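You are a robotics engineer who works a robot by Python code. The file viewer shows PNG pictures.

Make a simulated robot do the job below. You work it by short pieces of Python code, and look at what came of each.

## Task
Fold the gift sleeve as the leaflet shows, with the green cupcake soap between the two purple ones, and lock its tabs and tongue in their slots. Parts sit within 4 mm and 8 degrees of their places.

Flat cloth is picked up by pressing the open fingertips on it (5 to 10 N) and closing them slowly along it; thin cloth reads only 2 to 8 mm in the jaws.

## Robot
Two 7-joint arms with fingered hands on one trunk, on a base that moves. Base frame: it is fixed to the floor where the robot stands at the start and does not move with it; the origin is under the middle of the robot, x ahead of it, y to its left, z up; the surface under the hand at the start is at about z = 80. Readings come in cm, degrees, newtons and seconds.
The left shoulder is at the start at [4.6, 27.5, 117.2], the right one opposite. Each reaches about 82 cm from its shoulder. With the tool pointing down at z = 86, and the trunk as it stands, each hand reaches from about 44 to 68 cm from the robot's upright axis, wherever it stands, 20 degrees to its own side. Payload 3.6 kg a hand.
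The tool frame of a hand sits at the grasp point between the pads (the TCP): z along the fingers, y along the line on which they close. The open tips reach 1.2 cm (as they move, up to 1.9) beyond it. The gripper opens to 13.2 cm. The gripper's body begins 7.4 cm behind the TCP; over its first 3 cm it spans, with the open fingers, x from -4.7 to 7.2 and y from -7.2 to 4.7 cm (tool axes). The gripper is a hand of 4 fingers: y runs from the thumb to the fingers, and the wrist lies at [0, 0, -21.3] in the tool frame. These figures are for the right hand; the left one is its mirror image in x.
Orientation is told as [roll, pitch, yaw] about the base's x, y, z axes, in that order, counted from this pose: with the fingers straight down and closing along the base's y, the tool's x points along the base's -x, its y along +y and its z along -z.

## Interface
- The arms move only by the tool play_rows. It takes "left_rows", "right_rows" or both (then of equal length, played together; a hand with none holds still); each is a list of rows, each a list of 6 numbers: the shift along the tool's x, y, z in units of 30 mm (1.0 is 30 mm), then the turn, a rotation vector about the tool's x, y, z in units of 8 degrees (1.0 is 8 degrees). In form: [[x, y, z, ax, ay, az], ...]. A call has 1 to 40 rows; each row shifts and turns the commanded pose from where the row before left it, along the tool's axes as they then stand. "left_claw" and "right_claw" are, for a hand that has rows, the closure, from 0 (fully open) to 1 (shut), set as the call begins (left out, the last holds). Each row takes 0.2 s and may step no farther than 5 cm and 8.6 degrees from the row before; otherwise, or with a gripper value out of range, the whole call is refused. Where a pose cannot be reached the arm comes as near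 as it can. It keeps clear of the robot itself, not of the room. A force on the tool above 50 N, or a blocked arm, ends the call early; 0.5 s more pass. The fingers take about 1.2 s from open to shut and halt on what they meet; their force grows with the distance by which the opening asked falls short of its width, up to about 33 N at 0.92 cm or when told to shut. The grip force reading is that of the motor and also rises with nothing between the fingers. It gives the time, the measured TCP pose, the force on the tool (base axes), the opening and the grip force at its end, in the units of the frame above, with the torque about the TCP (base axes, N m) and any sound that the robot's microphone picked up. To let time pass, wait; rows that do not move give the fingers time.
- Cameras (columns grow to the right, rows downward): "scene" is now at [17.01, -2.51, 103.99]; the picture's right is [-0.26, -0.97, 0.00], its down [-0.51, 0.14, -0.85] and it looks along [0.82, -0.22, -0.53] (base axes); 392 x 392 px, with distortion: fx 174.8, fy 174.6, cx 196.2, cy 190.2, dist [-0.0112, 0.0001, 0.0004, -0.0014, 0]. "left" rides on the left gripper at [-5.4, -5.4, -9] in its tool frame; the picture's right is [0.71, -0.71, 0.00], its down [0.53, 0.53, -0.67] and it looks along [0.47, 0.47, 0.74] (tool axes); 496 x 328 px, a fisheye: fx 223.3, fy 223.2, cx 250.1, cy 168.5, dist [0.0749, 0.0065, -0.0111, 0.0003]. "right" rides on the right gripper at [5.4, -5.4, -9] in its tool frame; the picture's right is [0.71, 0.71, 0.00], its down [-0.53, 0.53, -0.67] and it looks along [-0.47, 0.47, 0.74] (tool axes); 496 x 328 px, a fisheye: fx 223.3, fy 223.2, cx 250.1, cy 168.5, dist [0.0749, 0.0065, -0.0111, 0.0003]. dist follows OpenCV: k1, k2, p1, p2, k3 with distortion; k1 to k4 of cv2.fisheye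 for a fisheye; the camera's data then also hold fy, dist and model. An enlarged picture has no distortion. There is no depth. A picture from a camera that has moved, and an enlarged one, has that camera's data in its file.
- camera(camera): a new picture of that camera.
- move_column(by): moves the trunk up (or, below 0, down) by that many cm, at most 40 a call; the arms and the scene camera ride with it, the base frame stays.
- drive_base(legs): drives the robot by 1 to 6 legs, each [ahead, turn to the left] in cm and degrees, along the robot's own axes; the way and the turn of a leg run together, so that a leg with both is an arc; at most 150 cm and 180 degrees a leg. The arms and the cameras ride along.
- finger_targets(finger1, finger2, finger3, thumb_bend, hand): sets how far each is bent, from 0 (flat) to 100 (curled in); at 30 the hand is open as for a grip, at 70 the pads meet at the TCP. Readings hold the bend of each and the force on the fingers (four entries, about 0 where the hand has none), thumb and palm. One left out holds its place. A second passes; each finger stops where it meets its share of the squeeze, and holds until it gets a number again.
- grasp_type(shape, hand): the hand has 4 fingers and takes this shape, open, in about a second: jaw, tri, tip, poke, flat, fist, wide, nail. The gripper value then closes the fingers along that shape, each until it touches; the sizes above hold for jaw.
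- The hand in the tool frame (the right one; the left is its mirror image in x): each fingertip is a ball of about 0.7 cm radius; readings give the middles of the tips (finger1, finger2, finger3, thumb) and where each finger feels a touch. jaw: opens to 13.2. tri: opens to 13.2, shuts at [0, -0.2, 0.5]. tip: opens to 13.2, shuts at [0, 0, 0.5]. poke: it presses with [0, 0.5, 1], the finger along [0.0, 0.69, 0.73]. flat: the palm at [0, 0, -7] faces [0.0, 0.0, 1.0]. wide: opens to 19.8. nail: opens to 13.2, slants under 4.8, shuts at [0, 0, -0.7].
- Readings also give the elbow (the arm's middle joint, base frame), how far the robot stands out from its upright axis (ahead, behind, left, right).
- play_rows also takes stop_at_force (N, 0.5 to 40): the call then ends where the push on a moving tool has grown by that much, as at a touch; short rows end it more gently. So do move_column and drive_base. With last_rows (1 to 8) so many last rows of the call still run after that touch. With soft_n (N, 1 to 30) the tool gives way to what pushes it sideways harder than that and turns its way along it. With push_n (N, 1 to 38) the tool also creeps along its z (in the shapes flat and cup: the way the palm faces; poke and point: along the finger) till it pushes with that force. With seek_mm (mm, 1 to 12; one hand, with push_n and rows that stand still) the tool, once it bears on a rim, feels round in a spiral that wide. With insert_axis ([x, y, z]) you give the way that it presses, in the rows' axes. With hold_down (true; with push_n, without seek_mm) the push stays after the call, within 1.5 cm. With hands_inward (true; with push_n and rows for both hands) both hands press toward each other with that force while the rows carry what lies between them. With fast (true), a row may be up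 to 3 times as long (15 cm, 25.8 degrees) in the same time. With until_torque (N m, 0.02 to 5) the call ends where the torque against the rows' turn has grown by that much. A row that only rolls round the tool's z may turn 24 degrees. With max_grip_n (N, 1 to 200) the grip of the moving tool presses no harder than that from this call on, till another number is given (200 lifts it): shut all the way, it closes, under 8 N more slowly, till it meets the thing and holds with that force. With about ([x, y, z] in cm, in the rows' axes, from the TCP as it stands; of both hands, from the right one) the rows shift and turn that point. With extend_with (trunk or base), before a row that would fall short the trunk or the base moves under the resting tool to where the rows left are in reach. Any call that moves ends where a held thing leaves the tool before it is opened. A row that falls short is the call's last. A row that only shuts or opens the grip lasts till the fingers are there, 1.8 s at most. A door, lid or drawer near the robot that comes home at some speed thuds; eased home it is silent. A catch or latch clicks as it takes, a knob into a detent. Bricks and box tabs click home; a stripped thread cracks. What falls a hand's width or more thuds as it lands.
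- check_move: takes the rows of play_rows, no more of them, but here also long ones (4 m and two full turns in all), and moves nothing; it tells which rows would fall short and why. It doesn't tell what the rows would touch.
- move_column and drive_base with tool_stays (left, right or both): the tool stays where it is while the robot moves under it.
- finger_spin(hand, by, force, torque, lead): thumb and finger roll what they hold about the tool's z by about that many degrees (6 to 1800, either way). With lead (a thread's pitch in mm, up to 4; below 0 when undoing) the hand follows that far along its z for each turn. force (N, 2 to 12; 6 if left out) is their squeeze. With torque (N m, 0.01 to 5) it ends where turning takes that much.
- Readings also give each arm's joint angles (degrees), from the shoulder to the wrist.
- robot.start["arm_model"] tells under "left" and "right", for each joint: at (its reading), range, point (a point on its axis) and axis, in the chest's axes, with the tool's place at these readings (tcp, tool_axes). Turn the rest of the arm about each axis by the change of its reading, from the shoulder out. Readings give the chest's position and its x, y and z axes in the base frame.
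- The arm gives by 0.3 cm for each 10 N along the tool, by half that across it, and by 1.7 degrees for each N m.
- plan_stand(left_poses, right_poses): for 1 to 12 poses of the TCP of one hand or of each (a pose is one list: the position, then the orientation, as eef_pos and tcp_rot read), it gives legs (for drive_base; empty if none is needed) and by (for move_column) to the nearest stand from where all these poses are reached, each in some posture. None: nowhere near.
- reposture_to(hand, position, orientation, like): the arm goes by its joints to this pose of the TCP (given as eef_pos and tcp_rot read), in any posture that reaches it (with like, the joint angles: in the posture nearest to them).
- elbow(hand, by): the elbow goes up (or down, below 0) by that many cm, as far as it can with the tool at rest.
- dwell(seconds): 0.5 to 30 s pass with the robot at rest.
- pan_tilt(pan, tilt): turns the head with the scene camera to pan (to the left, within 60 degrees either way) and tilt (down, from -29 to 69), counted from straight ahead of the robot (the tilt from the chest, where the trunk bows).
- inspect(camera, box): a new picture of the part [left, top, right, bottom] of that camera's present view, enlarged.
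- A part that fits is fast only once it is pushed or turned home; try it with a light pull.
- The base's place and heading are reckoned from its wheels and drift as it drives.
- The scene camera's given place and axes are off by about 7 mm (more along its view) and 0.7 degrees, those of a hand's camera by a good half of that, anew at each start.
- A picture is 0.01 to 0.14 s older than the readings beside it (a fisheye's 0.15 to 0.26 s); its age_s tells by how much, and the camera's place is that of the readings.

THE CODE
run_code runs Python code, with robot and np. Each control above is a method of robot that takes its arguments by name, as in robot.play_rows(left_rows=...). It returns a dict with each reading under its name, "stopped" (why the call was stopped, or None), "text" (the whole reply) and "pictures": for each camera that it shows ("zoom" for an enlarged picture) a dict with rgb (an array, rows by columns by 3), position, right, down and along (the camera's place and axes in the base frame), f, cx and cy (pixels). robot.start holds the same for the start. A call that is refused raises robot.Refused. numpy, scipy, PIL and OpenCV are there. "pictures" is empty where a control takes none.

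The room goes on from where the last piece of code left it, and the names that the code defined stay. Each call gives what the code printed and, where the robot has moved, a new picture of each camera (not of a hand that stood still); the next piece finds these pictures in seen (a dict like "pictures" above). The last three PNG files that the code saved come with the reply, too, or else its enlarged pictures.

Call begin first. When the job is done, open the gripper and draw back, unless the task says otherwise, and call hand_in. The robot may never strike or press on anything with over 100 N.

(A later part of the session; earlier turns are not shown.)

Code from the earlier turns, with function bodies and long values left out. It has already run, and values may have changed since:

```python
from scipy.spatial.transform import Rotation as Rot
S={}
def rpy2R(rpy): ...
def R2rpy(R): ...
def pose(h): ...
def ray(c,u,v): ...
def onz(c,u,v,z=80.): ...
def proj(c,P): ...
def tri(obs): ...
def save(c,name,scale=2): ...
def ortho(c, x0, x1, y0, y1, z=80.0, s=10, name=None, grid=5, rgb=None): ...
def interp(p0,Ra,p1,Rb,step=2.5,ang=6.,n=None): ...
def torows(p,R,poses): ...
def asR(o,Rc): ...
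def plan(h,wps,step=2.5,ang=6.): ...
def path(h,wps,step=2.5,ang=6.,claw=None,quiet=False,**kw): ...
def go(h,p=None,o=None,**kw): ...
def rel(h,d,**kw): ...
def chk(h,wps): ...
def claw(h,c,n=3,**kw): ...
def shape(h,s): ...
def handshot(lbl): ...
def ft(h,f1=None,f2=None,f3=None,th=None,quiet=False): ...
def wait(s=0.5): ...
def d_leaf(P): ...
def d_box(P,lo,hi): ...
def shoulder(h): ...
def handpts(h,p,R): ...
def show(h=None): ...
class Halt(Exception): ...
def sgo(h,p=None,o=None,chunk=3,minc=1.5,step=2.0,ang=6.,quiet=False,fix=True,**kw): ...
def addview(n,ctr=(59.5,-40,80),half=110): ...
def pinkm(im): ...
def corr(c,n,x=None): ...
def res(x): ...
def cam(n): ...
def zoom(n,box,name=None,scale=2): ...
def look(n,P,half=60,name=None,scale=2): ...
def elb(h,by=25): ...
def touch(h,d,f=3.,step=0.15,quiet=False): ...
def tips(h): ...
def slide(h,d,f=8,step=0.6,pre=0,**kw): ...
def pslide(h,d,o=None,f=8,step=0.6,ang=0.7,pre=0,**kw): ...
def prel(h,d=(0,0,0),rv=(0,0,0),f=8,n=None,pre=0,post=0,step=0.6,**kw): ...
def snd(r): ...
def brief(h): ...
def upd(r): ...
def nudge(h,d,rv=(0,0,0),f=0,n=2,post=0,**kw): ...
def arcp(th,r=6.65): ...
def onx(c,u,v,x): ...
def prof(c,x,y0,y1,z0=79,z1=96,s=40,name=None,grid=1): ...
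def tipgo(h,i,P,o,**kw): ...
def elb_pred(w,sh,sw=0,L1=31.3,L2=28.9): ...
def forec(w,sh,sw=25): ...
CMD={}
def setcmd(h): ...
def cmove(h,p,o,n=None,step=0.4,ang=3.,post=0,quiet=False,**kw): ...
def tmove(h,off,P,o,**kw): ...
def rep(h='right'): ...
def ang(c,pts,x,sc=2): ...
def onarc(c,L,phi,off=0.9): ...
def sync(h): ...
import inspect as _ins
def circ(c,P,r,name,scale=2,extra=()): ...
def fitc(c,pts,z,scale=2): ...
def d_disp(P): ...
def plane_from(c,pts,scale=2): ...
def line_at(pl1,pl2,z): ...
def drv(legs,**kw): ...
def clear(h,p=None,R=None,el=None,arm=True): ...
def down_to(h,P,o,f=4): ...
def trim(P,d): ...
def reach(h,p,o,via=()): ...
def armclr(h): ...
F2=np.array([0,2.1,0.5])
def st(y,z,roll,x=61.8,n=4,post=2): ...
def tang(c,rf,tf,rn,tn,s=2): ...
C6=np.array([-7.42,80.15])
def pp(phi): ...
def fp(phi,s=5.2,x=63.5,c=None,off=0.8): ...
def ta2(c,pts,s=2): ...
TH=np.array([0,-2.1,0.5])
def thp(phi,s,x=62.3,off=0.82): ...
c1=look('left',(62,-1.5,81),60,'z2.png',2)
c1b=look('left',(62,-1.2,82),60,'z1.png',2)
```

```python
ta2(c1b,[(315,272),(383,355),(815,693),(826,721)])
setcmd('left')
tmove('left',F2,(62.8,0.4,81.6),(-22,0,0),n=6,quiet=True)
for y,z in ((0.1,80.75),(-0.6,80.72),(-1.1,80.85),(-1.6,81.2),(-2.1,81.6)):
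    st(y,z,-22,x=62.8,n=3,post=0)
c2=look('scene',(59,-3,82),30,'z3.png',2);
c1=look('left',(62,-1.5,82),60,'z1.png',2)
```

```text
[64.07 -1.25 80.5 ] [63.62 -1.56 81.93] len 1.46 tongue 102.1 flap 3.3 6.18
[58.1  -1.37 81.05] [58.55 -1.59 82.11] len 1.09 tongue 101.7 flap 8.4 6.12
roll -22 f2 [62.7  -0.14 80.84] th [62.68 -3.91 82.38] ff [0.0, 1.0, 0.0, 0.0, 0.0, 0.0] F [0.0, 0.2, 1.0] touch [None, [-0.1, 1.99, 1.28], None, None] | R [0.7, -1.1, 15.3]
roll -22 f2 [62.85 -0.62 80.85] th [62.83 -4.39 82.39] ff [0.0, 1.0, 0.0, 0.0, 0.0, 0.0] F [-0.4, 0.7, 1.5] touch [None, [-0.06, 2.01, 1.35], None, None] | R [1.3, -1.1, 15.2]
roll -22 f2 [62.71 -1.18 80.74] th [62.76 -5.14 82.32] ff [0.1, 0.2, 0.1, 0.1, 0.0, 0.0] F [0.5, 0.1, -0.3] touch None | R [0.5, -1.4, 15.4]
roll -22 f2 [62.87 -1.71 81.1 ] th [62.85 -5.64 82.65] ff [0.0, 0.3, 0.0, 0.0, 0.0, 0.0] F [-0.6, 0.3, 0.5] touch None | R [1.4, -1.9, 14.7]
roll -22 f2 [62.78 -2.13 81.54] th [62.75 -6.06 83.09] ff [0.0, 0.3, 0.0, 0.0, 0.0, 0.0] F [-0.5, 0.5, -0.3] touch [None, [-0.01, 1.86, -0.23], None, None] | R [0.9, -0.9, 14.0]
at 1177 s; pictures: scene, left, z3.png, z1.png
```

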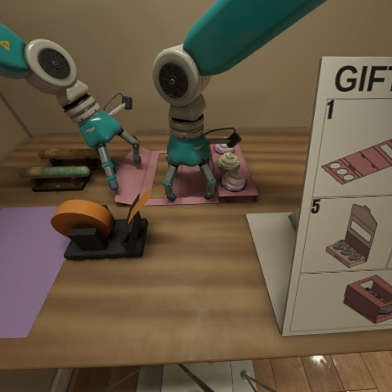

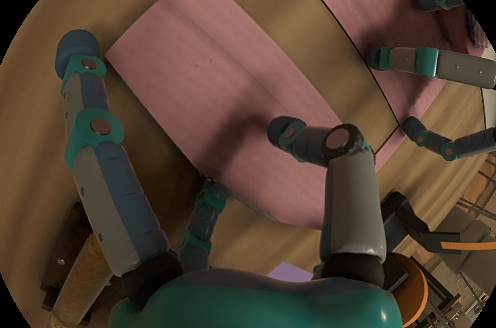

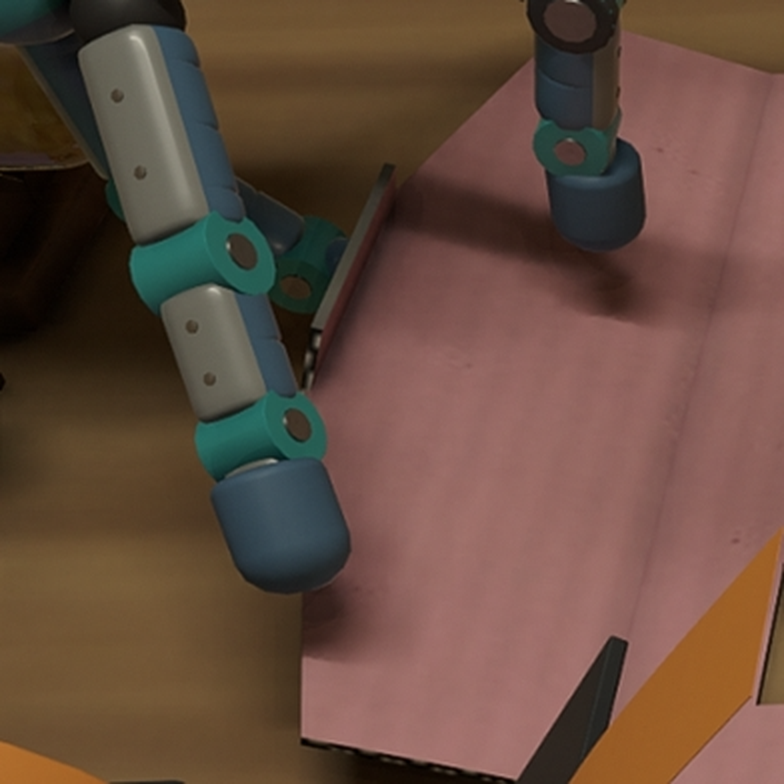

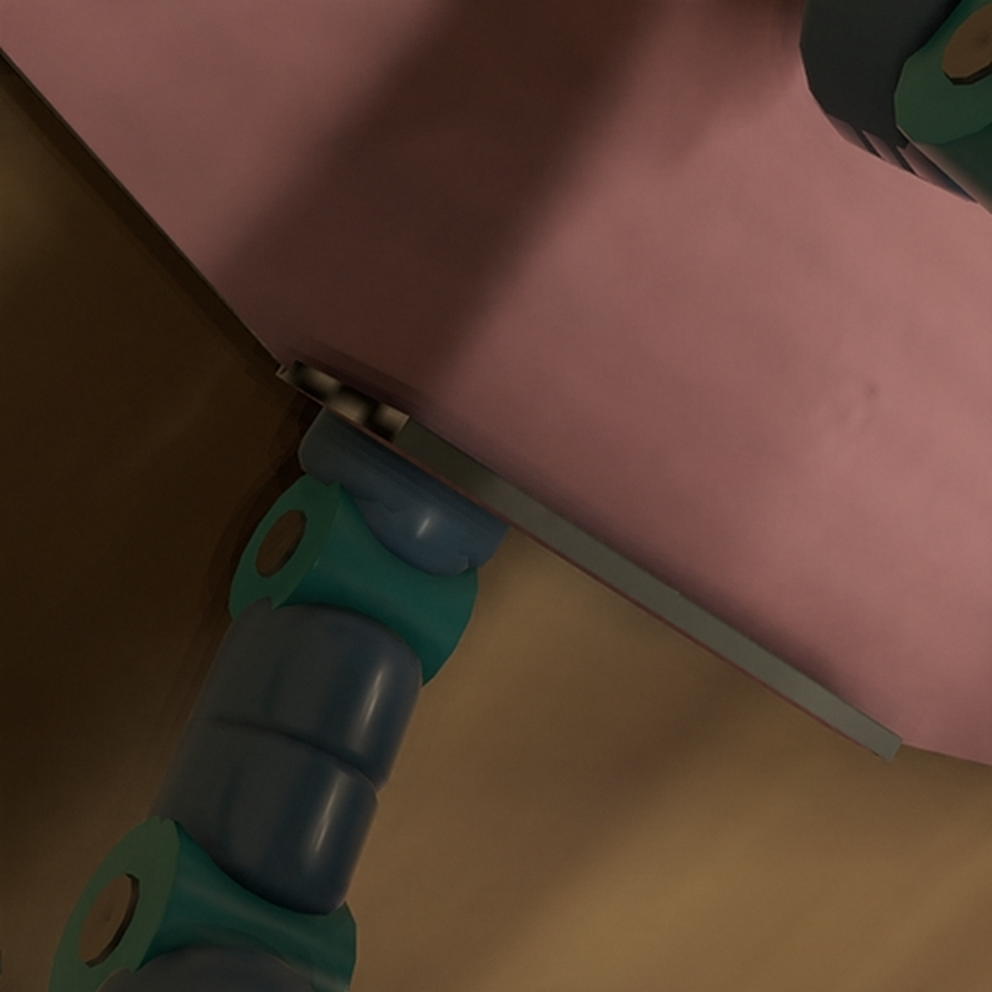

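```python
for phi in (30,42,54,66,78,90,102,114,124,132,139):
    r=tmove('left',F2,fp(phi,s=5.25,x=63.5),(-22,0,0),n=3,quiet=True)
    print(phi,fp(phi).round(2),tips('left')[1].round(2),S['left_finger forces'],S['left_contact_force'],S['right_finger forces'])
    if r['stopped']: break
c1=cam('left'); save(c1,'z2.png',2)
for phi in (122,106,92,78):
    r=tmove('left',F2,fp(phi,s=5.25,x=63.5),(-22,0,0),n=3,quiet=True)
wait(0.5)
c1=look('left',(61,-8,85),90,'z1.png',2)
c2=look('scene',(55,-10,84),45,None,2);
prof(c2,50.6,-20,0,79,92,40,'z3.png');
```

```text
30 [63.5  -2.52 82.06] [63.36 -2.51 81.72] [0.1, 0.4, 0.1, 0.0, 0.1, 0.0] [-0.8, -0.2, -0.4] [0.1, 14.1, 0.6, 0.1, 0.0, 0.0]
42 [63.5  -3.02 83.03] [63.51 -3.11 82.72] [0.0, 0.8, 0.0, 0.1, 0.0, 0.0] [0.2, 0.3, -1.6] [0.0, 14.2, 0.1, 0.0, 0.0, 0.0]
54 [63.5  -3.72 83.89] [63.6  -3.75 83.86] [0.0, 1.1, 0.0, 0.1, 0.0, 0.0] [-0.9, 0.7, -0.5] [0.0, 14.4, 0.0, 0.0, 0.1, 0.0]
66 [63.5  -4.57 84.58] [63.54 -4.62 84.52] [0.1, 1.3, 0.0, 0.0, 0.0, 0.0] [0.1, 0.6, -1.1] [0.0, 15.7, 0.0, 0.1, 0.0, 0.1]
78 [63.5  -5.56 85.07] [63.51 -5.5  85.  ] [0.0, 1.5, 0.0, 0.1, 0.0, 0.0] [-0.2, 0.7, -1.4] [0.0, 15.0, 0.0, 0.0, 0.1, 0.1]
90 [63.5  -6.62 85.35] [63.59 -6.71 85.34] [0.0, 1.5, 0.1, 0.1, 0.0, 0.0] [-0.4, 1.7, -1.6] [0.0, 15.1, 0.0, 0.0, 0.0, 0.0]
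102 [63.5  -7.72 85.4 ] [63.58 -7.93 85.25] [0.0, 1.6, 0.0, 0.0, 0.0, 0.1] [-0.7, 0.9, 0.1] [1.2, 11.3, 1.2, 0.0, 0.0, 0.1]
114 [63.5  -8.8  85.23] [63.56 -8.89 85.16] [0.0, 1.8, 0.1, 0.0, 0.0, 0.1] [-0.5, 2.6, -1.5] [1.8, 12.2, 1.2, 0.0, 0.0, 0.0]
124 [63.5  -9.66 84.91] [63.36 -9.83 84.85] [0.0, 2.0, 0.0, 0.0, 0.0, 0.0] [-0.1, 1.4, 0.7] [0.0, 14.0, 1.0, 0.0, 0.0, 0.1]
132 [ 63.5  -10.3   84.55] [ 63.51 -10.53  84.61] [0.0, 2.2, 0.0, 0.0, 0.0, 0.1] [-0.7, 1.9, 1.1] [0.0, 15.7, 0.1, 0.0, 0.0, 0.0]
139 [ 63.5  -10.82  84.17] [ 63.51 -10.72  84.25] [0.1, 2.5, 0.0, 0.0, 0.0, 0.0] [0.4, 0.7, 1.5] [0.0, 15.5, 0.0, 0.0, 0.0, 0.1]
at 1192 s; pictures: scene, left, z2.png, z1.png, z3.png
```

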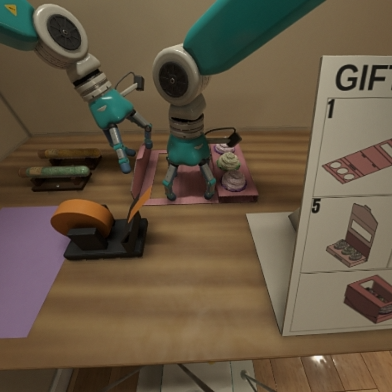

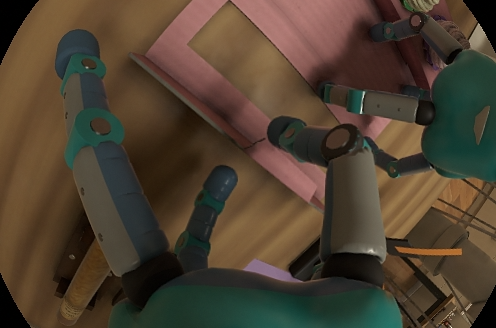

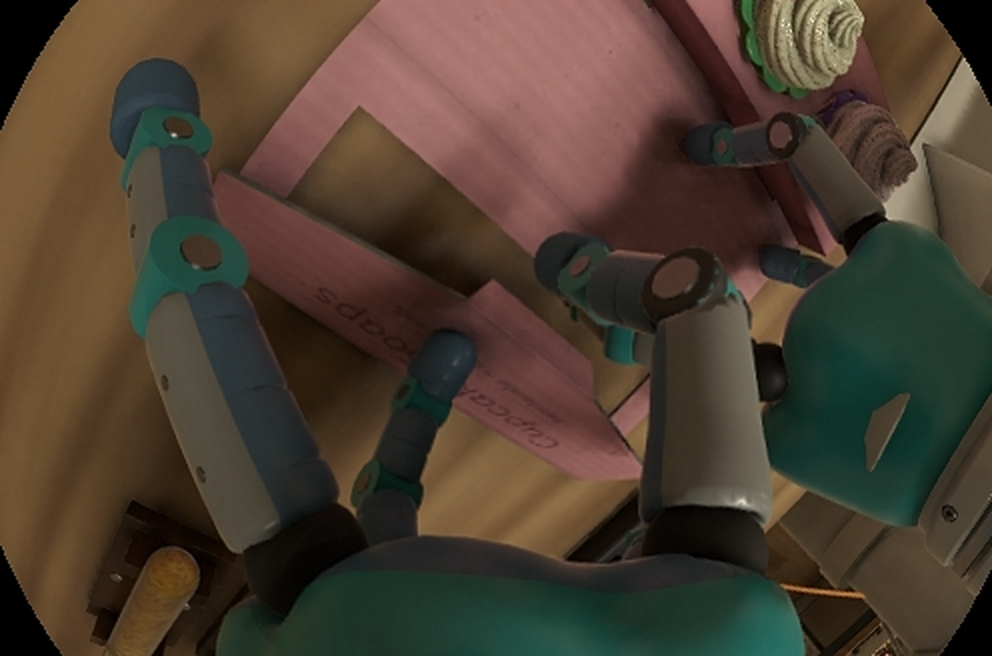

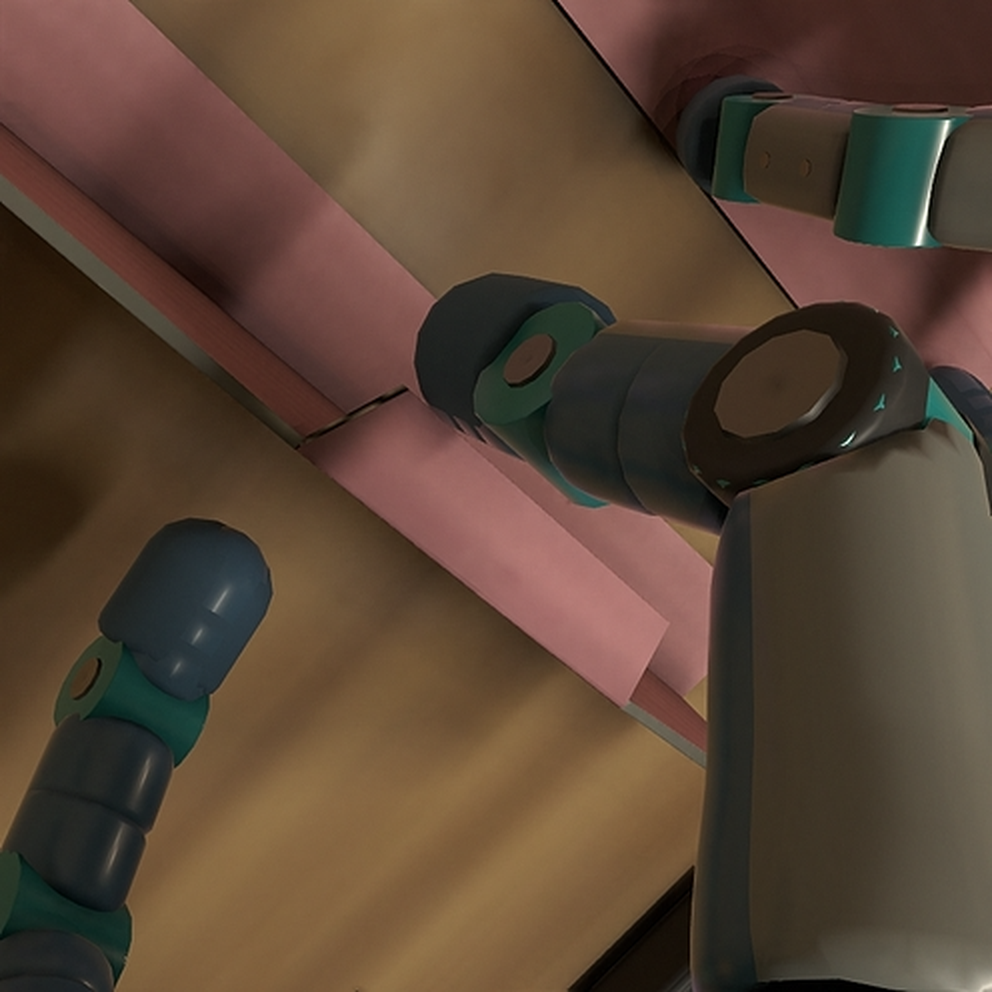

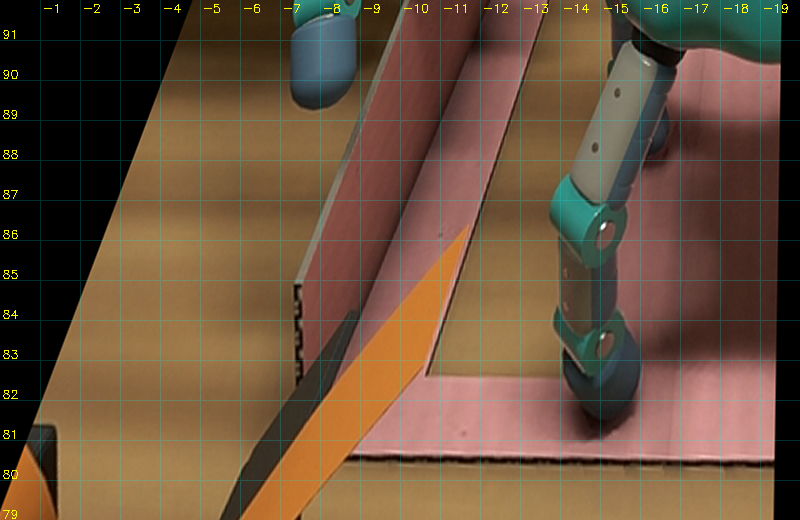

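```python
ta2(c1,[(301,449),(408,392),(627,707),(670,624)])
setcmd('left'); tmove('left',F2,(63.5,-5.2,90),(-15,0,0),n=8,quiet=True)
sgo('left',(64,0,97),(0,0,-18),step=1.5)
p,R=pose('right'); sgo('right',p+[0,0,2.5],None,step=1.0,minc=0.0)
claw('right',0.6)
sgo('right',(55.5,-19.5,93),(0,0,30),step=1.5,minc=0.0)
sgo('right',(50,-20.7,95),(0,0,-8),step=1.5,minc=1.0)
elb('right',20)
for p,o in [((44.7,-21,81.2),(0,0,-8)),((45,-22,83.4),(0,0,-30))]:
    reach('right',p,o); print(clear('right',np.array(p),rpy2R(o),arm=False))
c2=look('scene',(44,-24,104),100,'z3.png',2);
```

```text
[64.07 -7.4  86.53] [63.62 -8.62 86.69] len 1.23 tongue 172.7 flap 89.8 6.38
[58.1  -7.37 86.64] [58.55 -8.57 86.62] len 1.2 tongue 180.8 flap 89.5 6.49
left pos [64.01, -0.01, 97.11] rot [0.1, 0.0, -18.2] F [0.3, 0.5, -0.1] w 3.16 ff [0.0, 0.0, 0.1, 0.0, 0.0, 0.1] elb [45.1, 18.49, 130.29] clr (10.0, 'hand-wall')
right pos [56.15, -19.1, 84.17] rot [-0.8, -0.3, 44.8] F [-0.2, 0.3, 0.5] w 9.0 ff [0.0, 0.0, 0.0, 0.1, 0.1, 0.1] elb [44.19, -40.37, 121.15] clr (3.6, 'fore-leaf')
right pos [56.11, -19.07, 84.15] rot [-0.7, -0.3, 44.8] F [0.4, -0.5, 0.2] w 5.18 ff [0.0, 0.0, 0.0, 0.0, 0.1, 0.0] elb [44.19, -40.37, 121.15] clr (3.6, 'fore-leaf')
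right pos [55.6, -19.69, 93.04] rot [-0.1, 0.2, 29.9] F [-0.3, 0.9, 0.3] w 5.25 ff [0.0, 0.0, 0.0, 0.0, 0.0, 0.0] elb [44.37, -42.55, 127.99] clr (8.7, 'hand-leaf')
right pos [49.96, -20.66, 94.95] rot [-0.1, 0.5, -8.1] F [0.2, -0.3, -0.7] w 5.25 ff [0.1, 0.1, 0.1, 0.1, 0.1, 0.0] elb [43.85, -43.23, 133.31] clr (2.7, 'hand-leaf')
right pos [49.98, -20.71, 95.01] rot [-0.1, 0.5, -8.1] F [-0.3, 0.8, 0.2] w 5.25 ff [0.0, 0.1, 0.0, 0.0, 0.0, 0.0] elb [41.0, -38.25, 137.79] clr (2.6, 'hand-leaf')
[121.0, 13.1, -126.2, 93.3, 132.2, -39.0, -13.0]
right (44.7, -21, 81.2) (0, 0, -8) every row is in reach
(2.7, 'hand-disp')
right (45, -22, 83.4) (0, 0, -30) every row is in reach
(3.7, 'hand-disp')
at 1210 s; pictures: scene, right, left, z3.png
```

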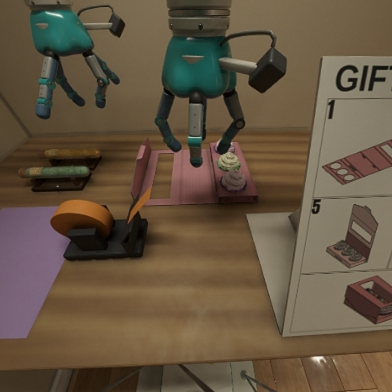

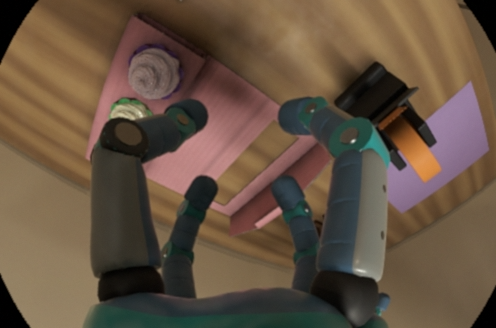

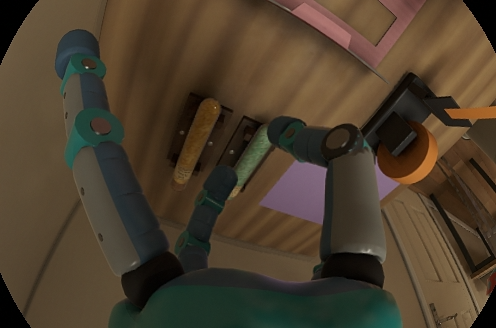

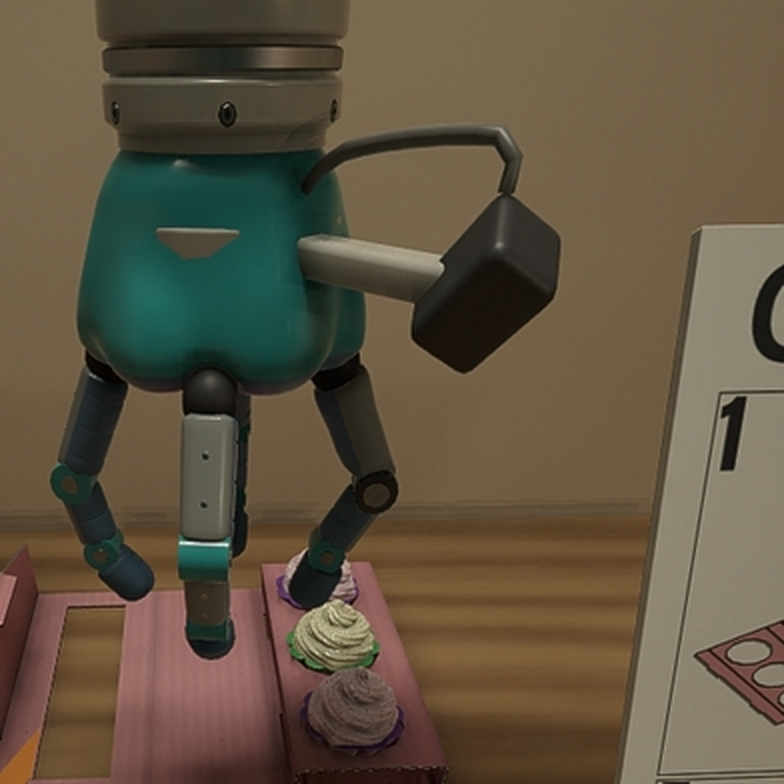

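```python
sgo('right',(47.5,-20.8,89),(0,0,-10),step=1.5,minc=0.5); print(armclr('right'))
elb('right',20)
sgo('right',(45.5,-20.9,85),(0,0,-10),step=1.0,minc=0.0); print(armclr('right'))
elb('right',20); print(armclr('right'))
upd(robot.pan_tilt(pan=-10,tilt=25))
c2=look('scene',(43.7,-28,107),80,'z3.png',2);
```

```text
right pos [47.55, -20.82, 88.99] rot [0.0, -0.2, -10.0] F [0.5, -0.3, -0.2] w 5.25 ff [0.0, 0.0, 0.0, 0.0, 0.1, 0.0] elb [42.01, -36.71, 134.24] clr (2.9, 'hand-leaf')
5.3
right pos [47.55, -20.82, 89.0] rot [0.0, -0.2, -10.0] F [0.4, 0.5, 0.4] w 5.25 ff [0.1, 0.0, 0.0, 0.1, 0.0, 0.0] elb [42.01, -36.71, 134.24] clr (2.9, 'hand-leaf')
[115.7, 7.9, -128.9, 95.1, 121.2, -31.8, 0.2]
right pos [45.46, -20.86, 84.97] rot [0.0, -0.2, -10.0] F [-0.3, -0.1, -0.9] w 5.25 ff [0.0, 0.1, 0.1, 0.1, 0.0, 0.1] elb [42.68, -36.26, 130.57] clr (2.7, 'fore-leaf')
2.7
right pos [45.45, -20.85, 84.97] rot [0.0, -0.2, -10.0] F [0.9, 0.2, -0.7] w 5.25 ff [0.0, 0.1, 0.0, 0.0, 0.0, 0.0] elb [42.68, -36.26, 130.57] clr (2.7, 'hand-disp')
[109.8, 5.3, -129.0, 95.2, 108.8, -30.6, 11.3]
2.7
at 1219 s; pictures: scene, right, z3.png
```

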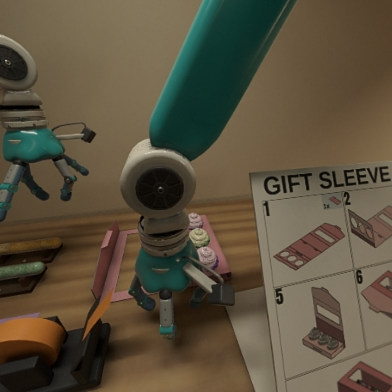

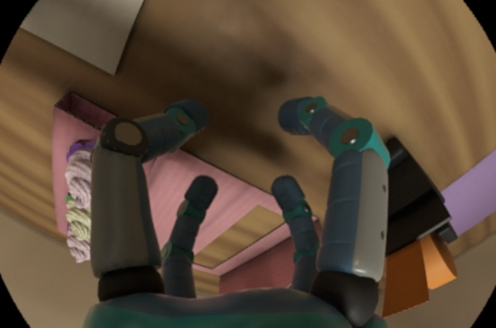

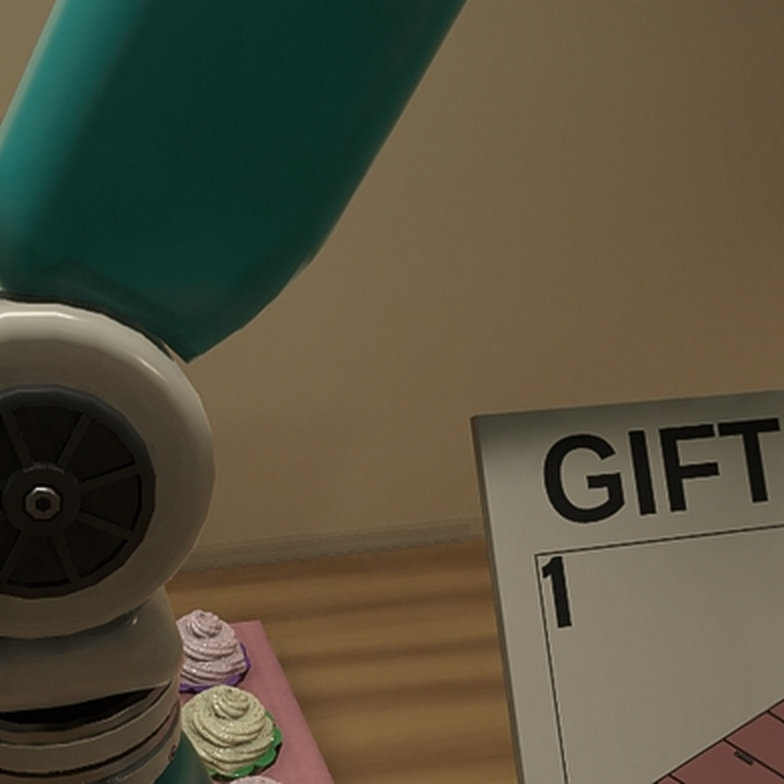

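```python
upd(robot.pan_tilt(pan=0,tilt=45))
sgo('right',(44.35,-20.8,83.2),(0,2.5,-10),step=1.0,minc=-1.0); print(armclr('right'))
claw('right',0.0,n=5); print(tips('right'))
im=ortho(cam('right'),46,58,-30,-12,80.17,45,'z2.png',1)
r=touch('right',(0,0,-2.0),f=3.0,step=0.12); brief('right'); print(tips('right'),armclr('right'))
c2=look('scene',(43.7,-28,104),80,'z3.png',2);
```

```text
right pos [44.32, -20.78, 83.22] rot [0.2, 2.5, -9.9] F [-0.1, 0.7, -0.3] w 5.25 ff [0.1, 0.0, 0.0, 0.0, 0.0, 0.1] elb [43.14, -36.95, 128.97] clr (1.4, 'fore-leaf')
1.4
right pos [44.3, -20.8, 83.2] rot [0.2, 2.7, -9.9] F [0.6, 1.1, -0.9] w 13.13 ff [0.1, 0.1, 0.0, 0.1, 0.1, 0.0] elb [43.14, -36.95, 128.97] clr (1.3, 'fore-leaf')
[[ 37.06 -19.51  83.07]
 [ 45.52 -13.63  82.72]
 [ 51.4  -22.1   82.26]
 [ 43.   -28.01  82.69]]
right pos [44.35, -20.66, 81.63] rot [0.3, 2.2, -10.0] F [-1.0, -0.3, 3.3] w 13.18 ff [0.0, 0.0, 3.1, 0.0, 0.1, 0.1] elb [43.18, -36.5, 127.42] clr (0.7, 'fore-leaf')
STOPPED stopped in row 16 (right hand): the force on the tool changed by as much as was asked; the commanded pose now lies on the row's line, as far along as the tool got
r p [44.35, -20.66, 81.63] F [-1.0, -0.3, 3.3] ff [0.0, 0.0, 3.1, 0.0, 0.1, 0.1] touch [None, None, [-7.25, -0.04, 1.11], None] | other F [0.1, 0.2, 1.3]
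[[ 37.11 -19.36  81.43]
 [ 45.59 -13.49  81.16]
 [ 51.45 -21.97  80.75]
 [ 43.04 -27.87  81.1 ]] 0.7
at 1228 s; pictures: scene, right, z2.png, z3.png
```

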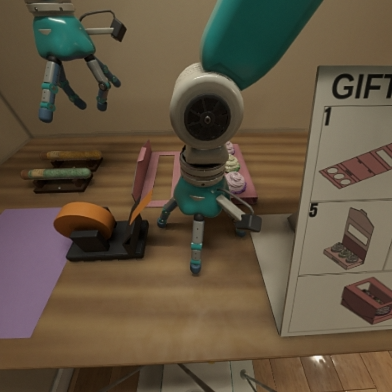

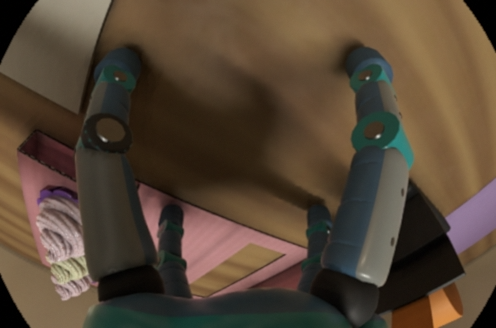

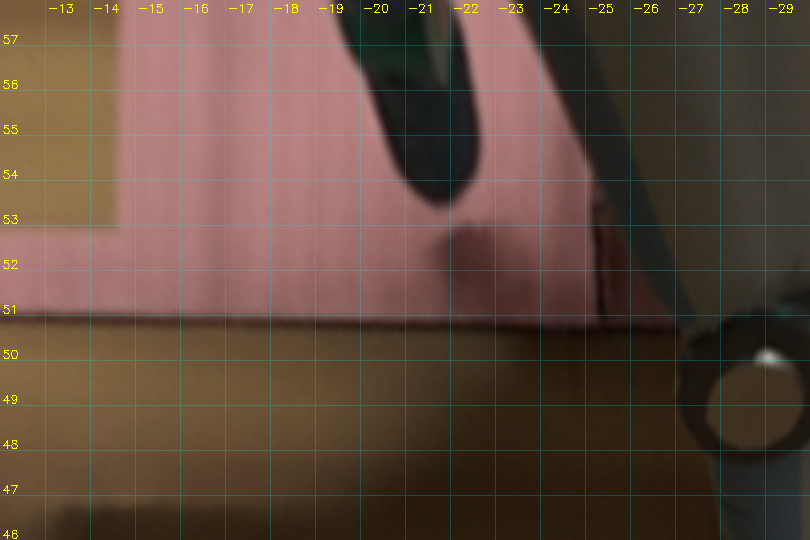

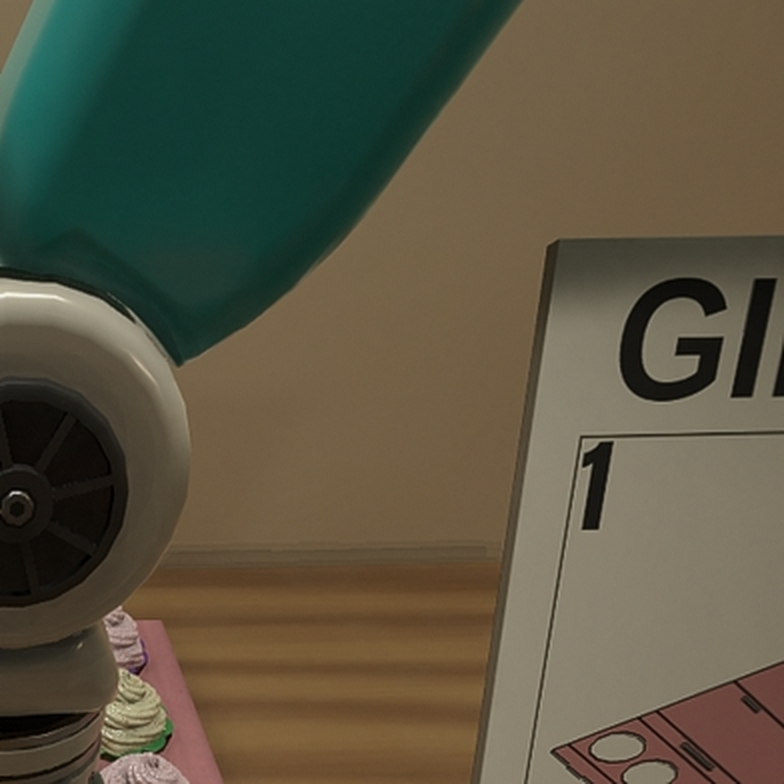

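```python
prel('right',(0,0,0),f=9,n=1,pre=6,hold_down=True); brief('right'); print(tips('right'))
sgo('left',(66.3,-7.4,91),(0,0,-18),step=1.5); wait(0.5)
c1=look('left',(66,-7.4,85.5),80,'z1.png',2)
circ(c1,(66.3,-7.4,85.9),0.1,'z1.png',extra=[((71.9,-7.4,84.65),0.1,(255,255,0)),((64.07,-7.4,86.5),0.1,(255,255,0))])
```

```text
right pos [44.41, -20.76, 81.33] rot [0.1, 1.3, -9.9] F [-2.0, 0.6, 9.5] w 13.18 ff [0.0, 0.0, 9.1, 0.0, 0.1, 0.1] elb [43.12, -35.87, 127.75] clr (0.8, 'fore-leaf')
r p [44.41, -20.76, 81.33] F [-2.0, 0.6, 9.5] ff [0.0, 0.0, 9.1, 0.0, 0.1, 0.1] touch [None, None, [-7.59, -0.03, 0.95], None] | other F [0.8, -0.4, -0.7]
[[ 37.17 -19.48  81.02]
 [ 45.64 -13.59  80.83]
 [ 51.53 -22.06  80.57]
 [ 43.12 -27.97  80.83]]
left pos [66.25, -7.26, 90.95] rot [-0.1, 0.0, -17.7] F [-0.6, -0.3, -0.2] w 3.16 ff [0.0, 0.1, 0.1, 0.0, 0.0, 0.0] elb [46.97, 10.44, 124.63] clr (7.8, 'hand-wall')
at 1233 s; pictures: scene, left, z1.png
```

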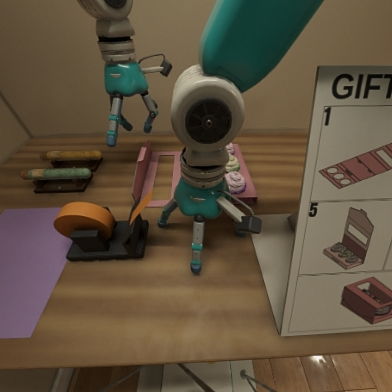

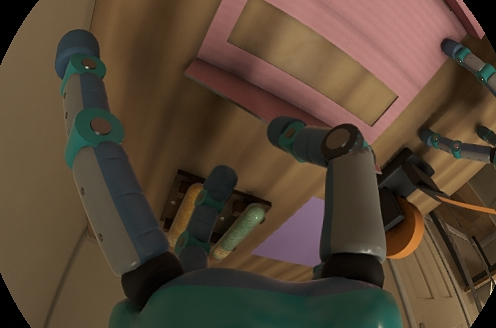

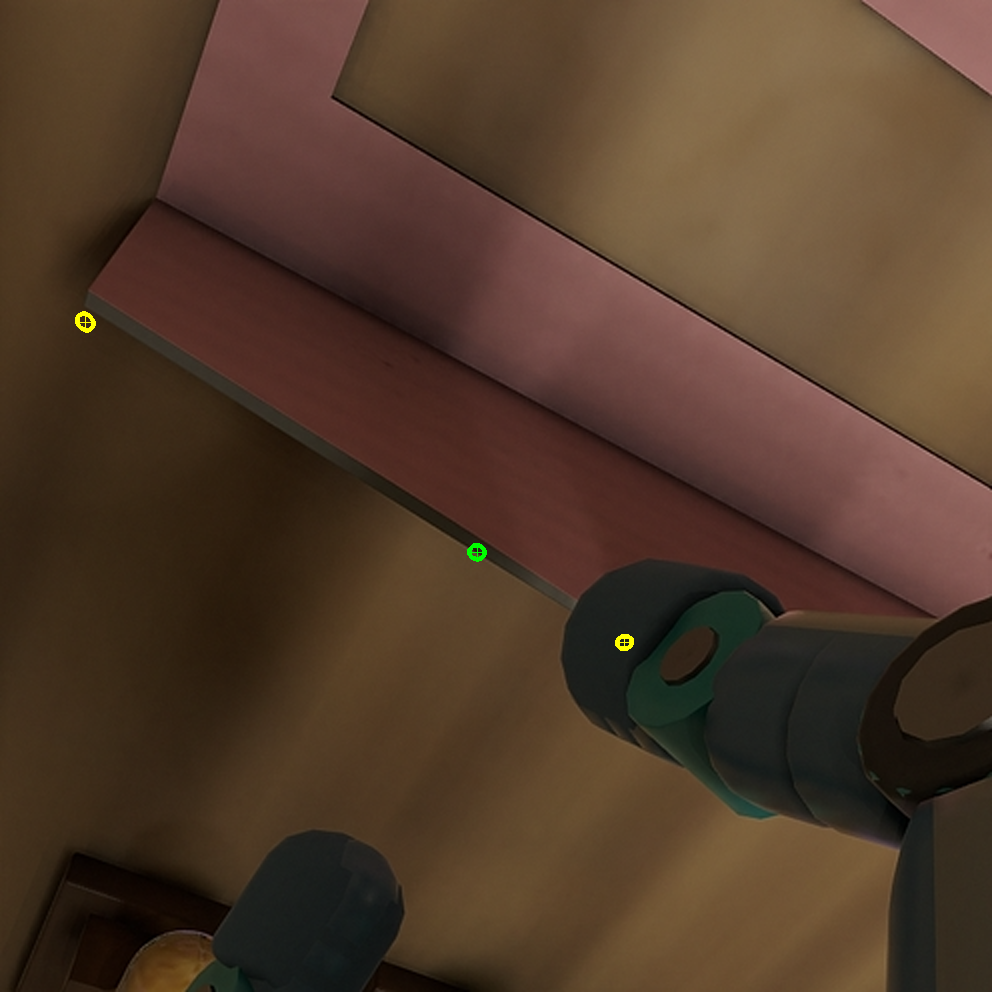

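```python
down_to('left',(66.4,-7.38,85.5),(0,0,-18))
r=claw('left',1.0,n=8,max_grip_n=3); brief('left'); print(tips('left'))
C5=np.array([-16.75,80.12])
t=tips('left'); P0=(t[1]+t[3])/2; v0=P0[1:]-C5; print(P0,v0)
def rot2(v,phi):
    a=np.radians(phi); return np.array([v[0]*np.cos(a)-v[1]*np.sin(a),v[0]*np.sin(a)+v[1]*np.cos(a)])
def Rx(roll,yaw): return Rot.from_euler('x',roll,degrees=True).as_matrix()@rpy2R((0,0,yaw))
setcmd('left'); PO=CMD['left'][1].T@(P0-CMD['left'][0])
for phi in (6,13,20,27,34,41):
    q=C5+rot2(v0,phi)
    r=tmove('left',PO,(P0[0],q[0],q[1]),Rx(phi*0.3,-18),n=3,quiet=True)
    print(phi,q.round(2),S['left_finger forces'],S['left_contact_force'],S.get('left_touch'),S['right_contact_force'])
    if r['stopped']: break
c1=cam('left'); save(c1,'z1.png',2)
c2=look('scene',(55,-13,85),50,None,2);
prof(c2,50.6,-22,-2,79,94,40,'z3.png');
```

```text
left pos [66.38, -7.39, 85.55] rot [-0.1, 0.0, -18.1] F [0.3, -0.5, 0.1] w 3.16 ff [0.1, 0.1, 0.1, 0.0, 0.0, 0.0] elb [46.79, 8.68, 120.52] clr (7.7, 'hand-wall')
left pos [66.37, -7.41, 85.54] rot [-0.1, 0.0, -18.1] F [0.8, -0.8, 1.0] w 0.03 ff [0.0, 3.9, 0.0, 0.1, 4.2, 0.0] elb [46.79, 8.68, 120.52] clr (8.5, 'hand-wall')
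l p [66.37, -7.41, 85.54] F [0.8, -0.8, 1.0] ff [0.0, 3.9, 0.0, 0.1, 4.2, 0.0] touch [None, [-0.06, 0.18, 0.53], None, [0.12, -0.11, 0.56]] | other F [-3.3, -1.1, 9.8]
[[ 74.66 -10.08  85.78]
 [ 66.55  -6.84  84.9 ]
 [ 58.21  -4.72  85.71]
 [ 66.21  -7.91  84.92]]
[66.38 -7.38 84.91] [9.37 4.79]
6 [-7.93 85.86] [0.0, 3.5, 0.0, 0.1, 3.7, 0.0] [0.1, -0.2, -1.1] [None, [-0.12, 0.18, 0.65], None, [0.08, -0.1, 0.56]] [-1.3, -0.4, 9.6]
13 [-8.69 86.9 ] [0.0, 3.6, 0.0, 0.0, 3.6, 0.1] [0.4, -0.5, -1.3] [None, [-0.11, 0.19, 0.52], None, [0.12, -0.13, 0.6]] [-1.0, -0.4, 8.9]
20 [-9.58 87.83] [0.1, 4.2, 0.0, 0.0, 4.0, 0.1] [2.5, 0.7, -1.3] [None, [-0.09, 0.23, 0.76], None, [0.07, -0.06, 0.51]] [-0.1, 0.2, 9.7]
27 [-10.57  88.64] [0.0, 4.3, 0.1, 0.0, 4.1, 0.1] [2.2, 0.3, -2.0] [None, [-0.04, 0.25, 0.72], None, [0.13, -0.1, 0.44]] [-1.2, -1.0, 9.8]
34 [-11.66  89.33] [0.0, 4.5, 0.0, 0.0, 4.3, 0.0] [1.1, 1.1, -0.9] [None, [-0.12, 0.25, 0.8], None, [0.1, -0.09, 0.51]] [-1.5, -0.6, 10.2]
41 [-12.82  89.88] [0.1, 5.2, 0.0, 0.0, 4.7, 0.0] [1.1, 0.4, -1.2] [None, [-0.06, 0.23, 0.72], None, [0.15, -0.19, 0.43]] [-0.9, -0.1, 8.6]
at 1244 s; pictures: scene, left, z1.png, z3.png
```

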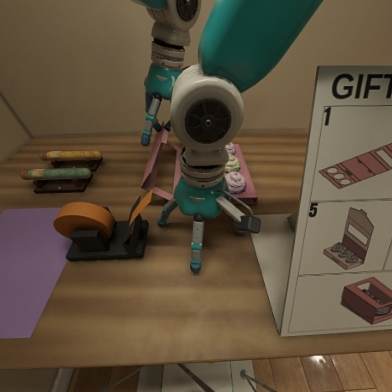

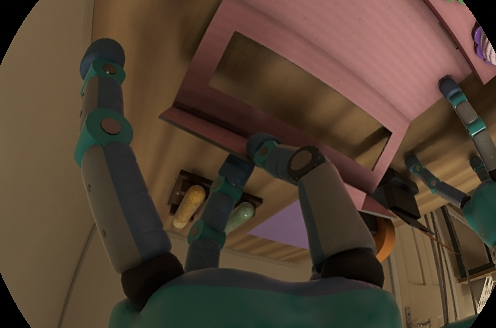

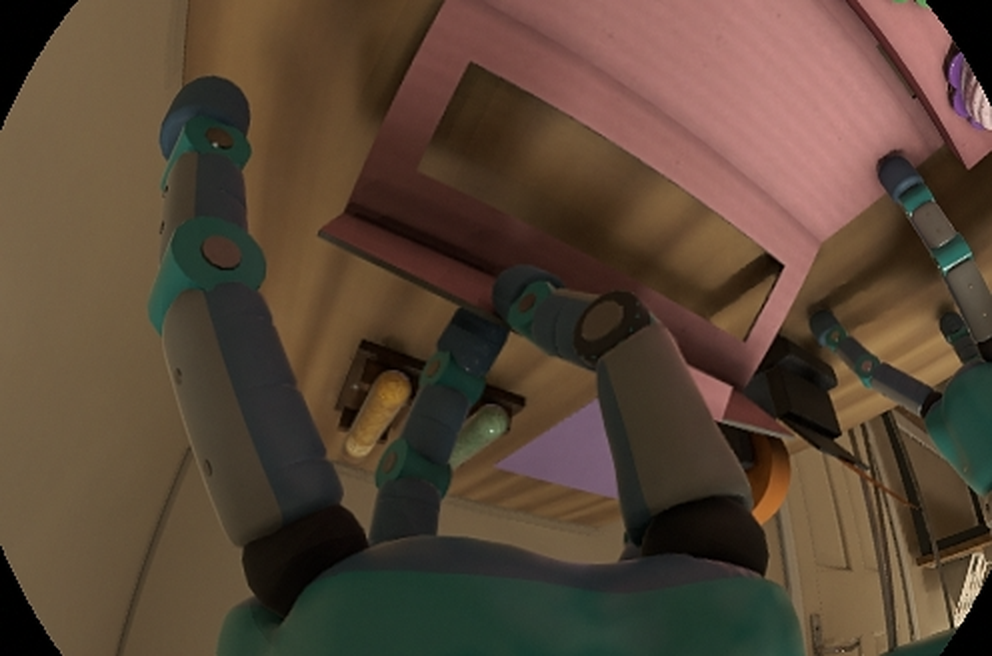

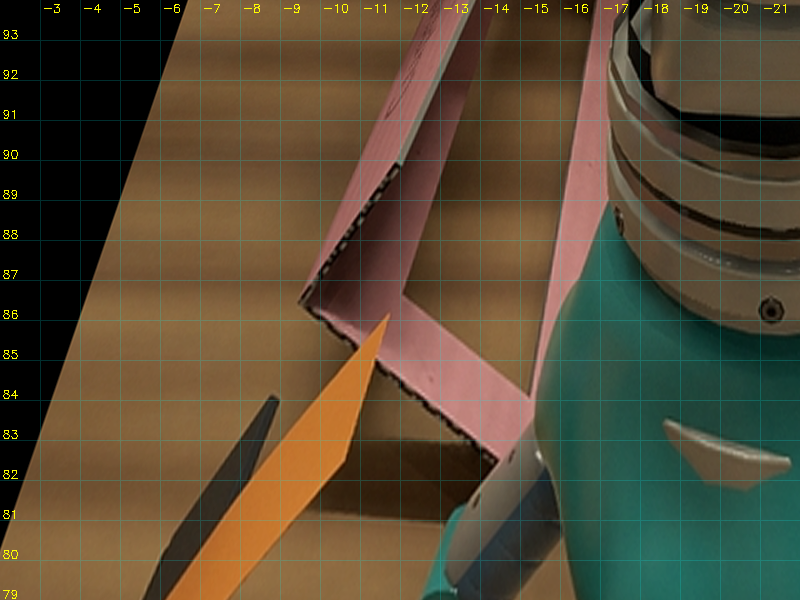

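```python
for phi in (32,24,17):
    q=C5+rot2(v0,phi)
    r=tmove('left',PO,(P0[0],q[0],q[1]),Rx(phi*0.3,-18),n=3,quiet=True)
claw('left',0.78,max_grip_n=200)
q=C5+rot2(v0+[0,4.5],17)
tmove('left',PO,(P0[0],q[0],q[1]),Rx(5,-18),n=6)
c2=look('scene',(55,-12,85),50,None,2);
prof(c2,50.6,-22,-2,79,94,40,'z3.png');
sgo('left',(63,1,98),(0,0,0),step=1.5)
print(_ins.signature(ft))
ft('left',77,77,77,8); print(S['left_fingertips'],S['left_bend'])
look('scene',(63,1,100),50,'z1.png',2);
```

```text
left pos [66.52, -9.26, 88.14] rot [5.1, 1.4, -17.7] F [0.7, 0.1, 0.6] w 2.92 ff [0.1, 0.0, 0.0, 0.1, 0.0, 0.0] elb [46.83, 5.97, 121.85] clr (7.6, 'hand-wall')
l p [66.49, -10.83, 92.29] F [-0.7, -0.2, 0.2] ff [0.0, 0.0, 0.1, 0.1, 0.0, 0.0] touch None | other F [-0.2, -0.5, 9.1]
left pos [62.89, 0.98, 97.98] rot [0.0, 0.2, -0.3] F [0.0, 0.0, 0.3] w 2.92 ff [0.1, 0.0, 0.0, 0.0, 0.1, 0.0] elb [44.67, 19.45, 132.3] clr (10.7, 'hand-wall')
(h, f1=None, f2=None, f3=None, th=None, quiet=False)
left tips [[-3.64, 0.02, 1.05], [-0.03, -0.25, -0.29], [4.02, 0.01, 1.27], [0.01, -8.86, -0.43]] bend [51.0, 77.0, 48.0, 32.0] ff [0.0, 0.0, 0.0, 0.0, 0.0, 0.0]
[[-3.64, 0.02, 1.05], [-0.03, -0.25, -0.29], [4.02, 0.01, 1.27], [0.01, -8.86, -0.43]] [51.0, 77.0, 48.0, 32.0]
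at 1256 s; pictures: scene, left, z3.png, z1.png
```

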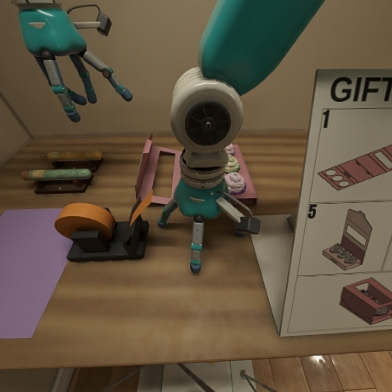

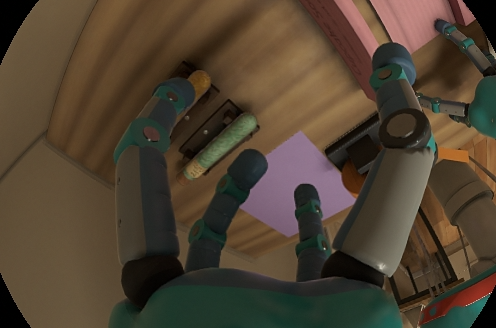

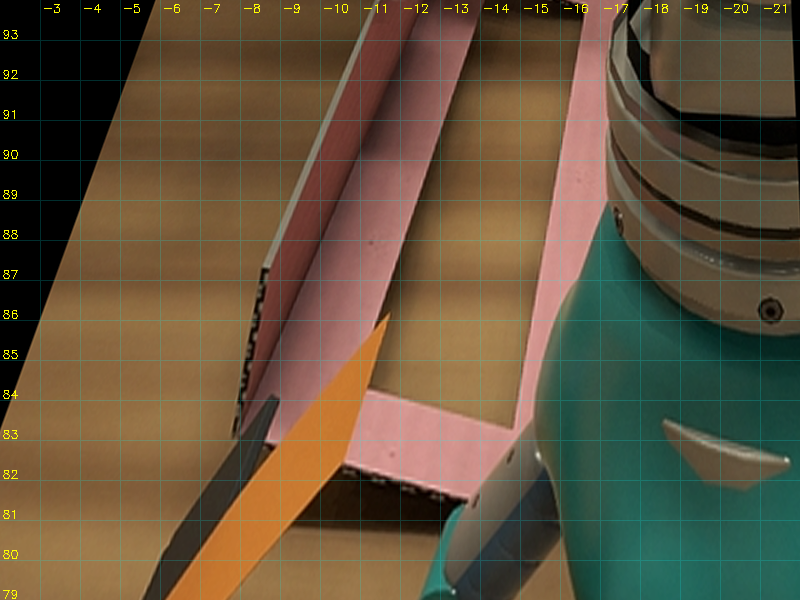

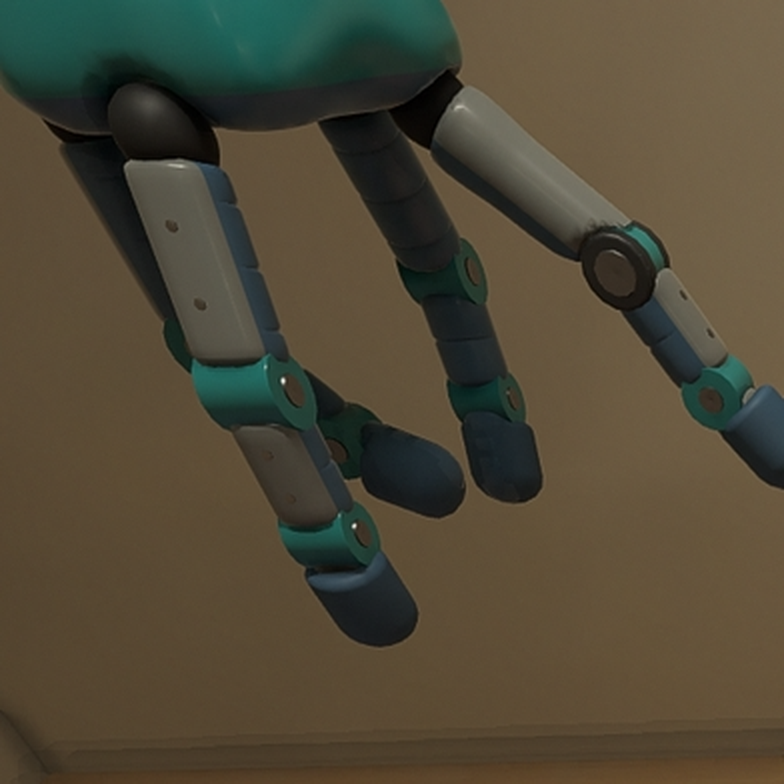

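```python
ft('left',0,77,0,8); wait(1.5); print(S['left_fingertips'],S['left_bend'],S['left_finger forces'])
look('scene',(63,1,100),60,'z1.png',2); brief('right')
```

```text
left tips [[-9.13, -0.04, -0.5], [-0.03, -0.25, -0.29], [8.87, 0.02, -0.39], [0.02, -9.62, -0.87]] bend [12.0, 77.0, 13.0, 15.0] ff [0.0, 0.0, 0.1, 0.0, 0.0, 0.1]
[[-9.83, -0.05, -1.12], [-0.03, -0.25, -0.29], [9.85, -0.02, -1.17], [0.02, -9.62, -0.87]] [0.0, 77.0, 0.0, 19.0] [0.1, 0.0, 0.1, 0.0, 0.1, 0.1]
r p [44.63, -20.77, 81.42] F [-0.5, -1.2, 10.1] ff [0.0, 0.0, 10.1, 0.1, 0.0, 0.0] touch [None, None, [-7.47, 0.0, 1.0], None] | other F [0.2, 0.0, 0.5]
at 1259 s; pictures: scene, left, z1.png
```

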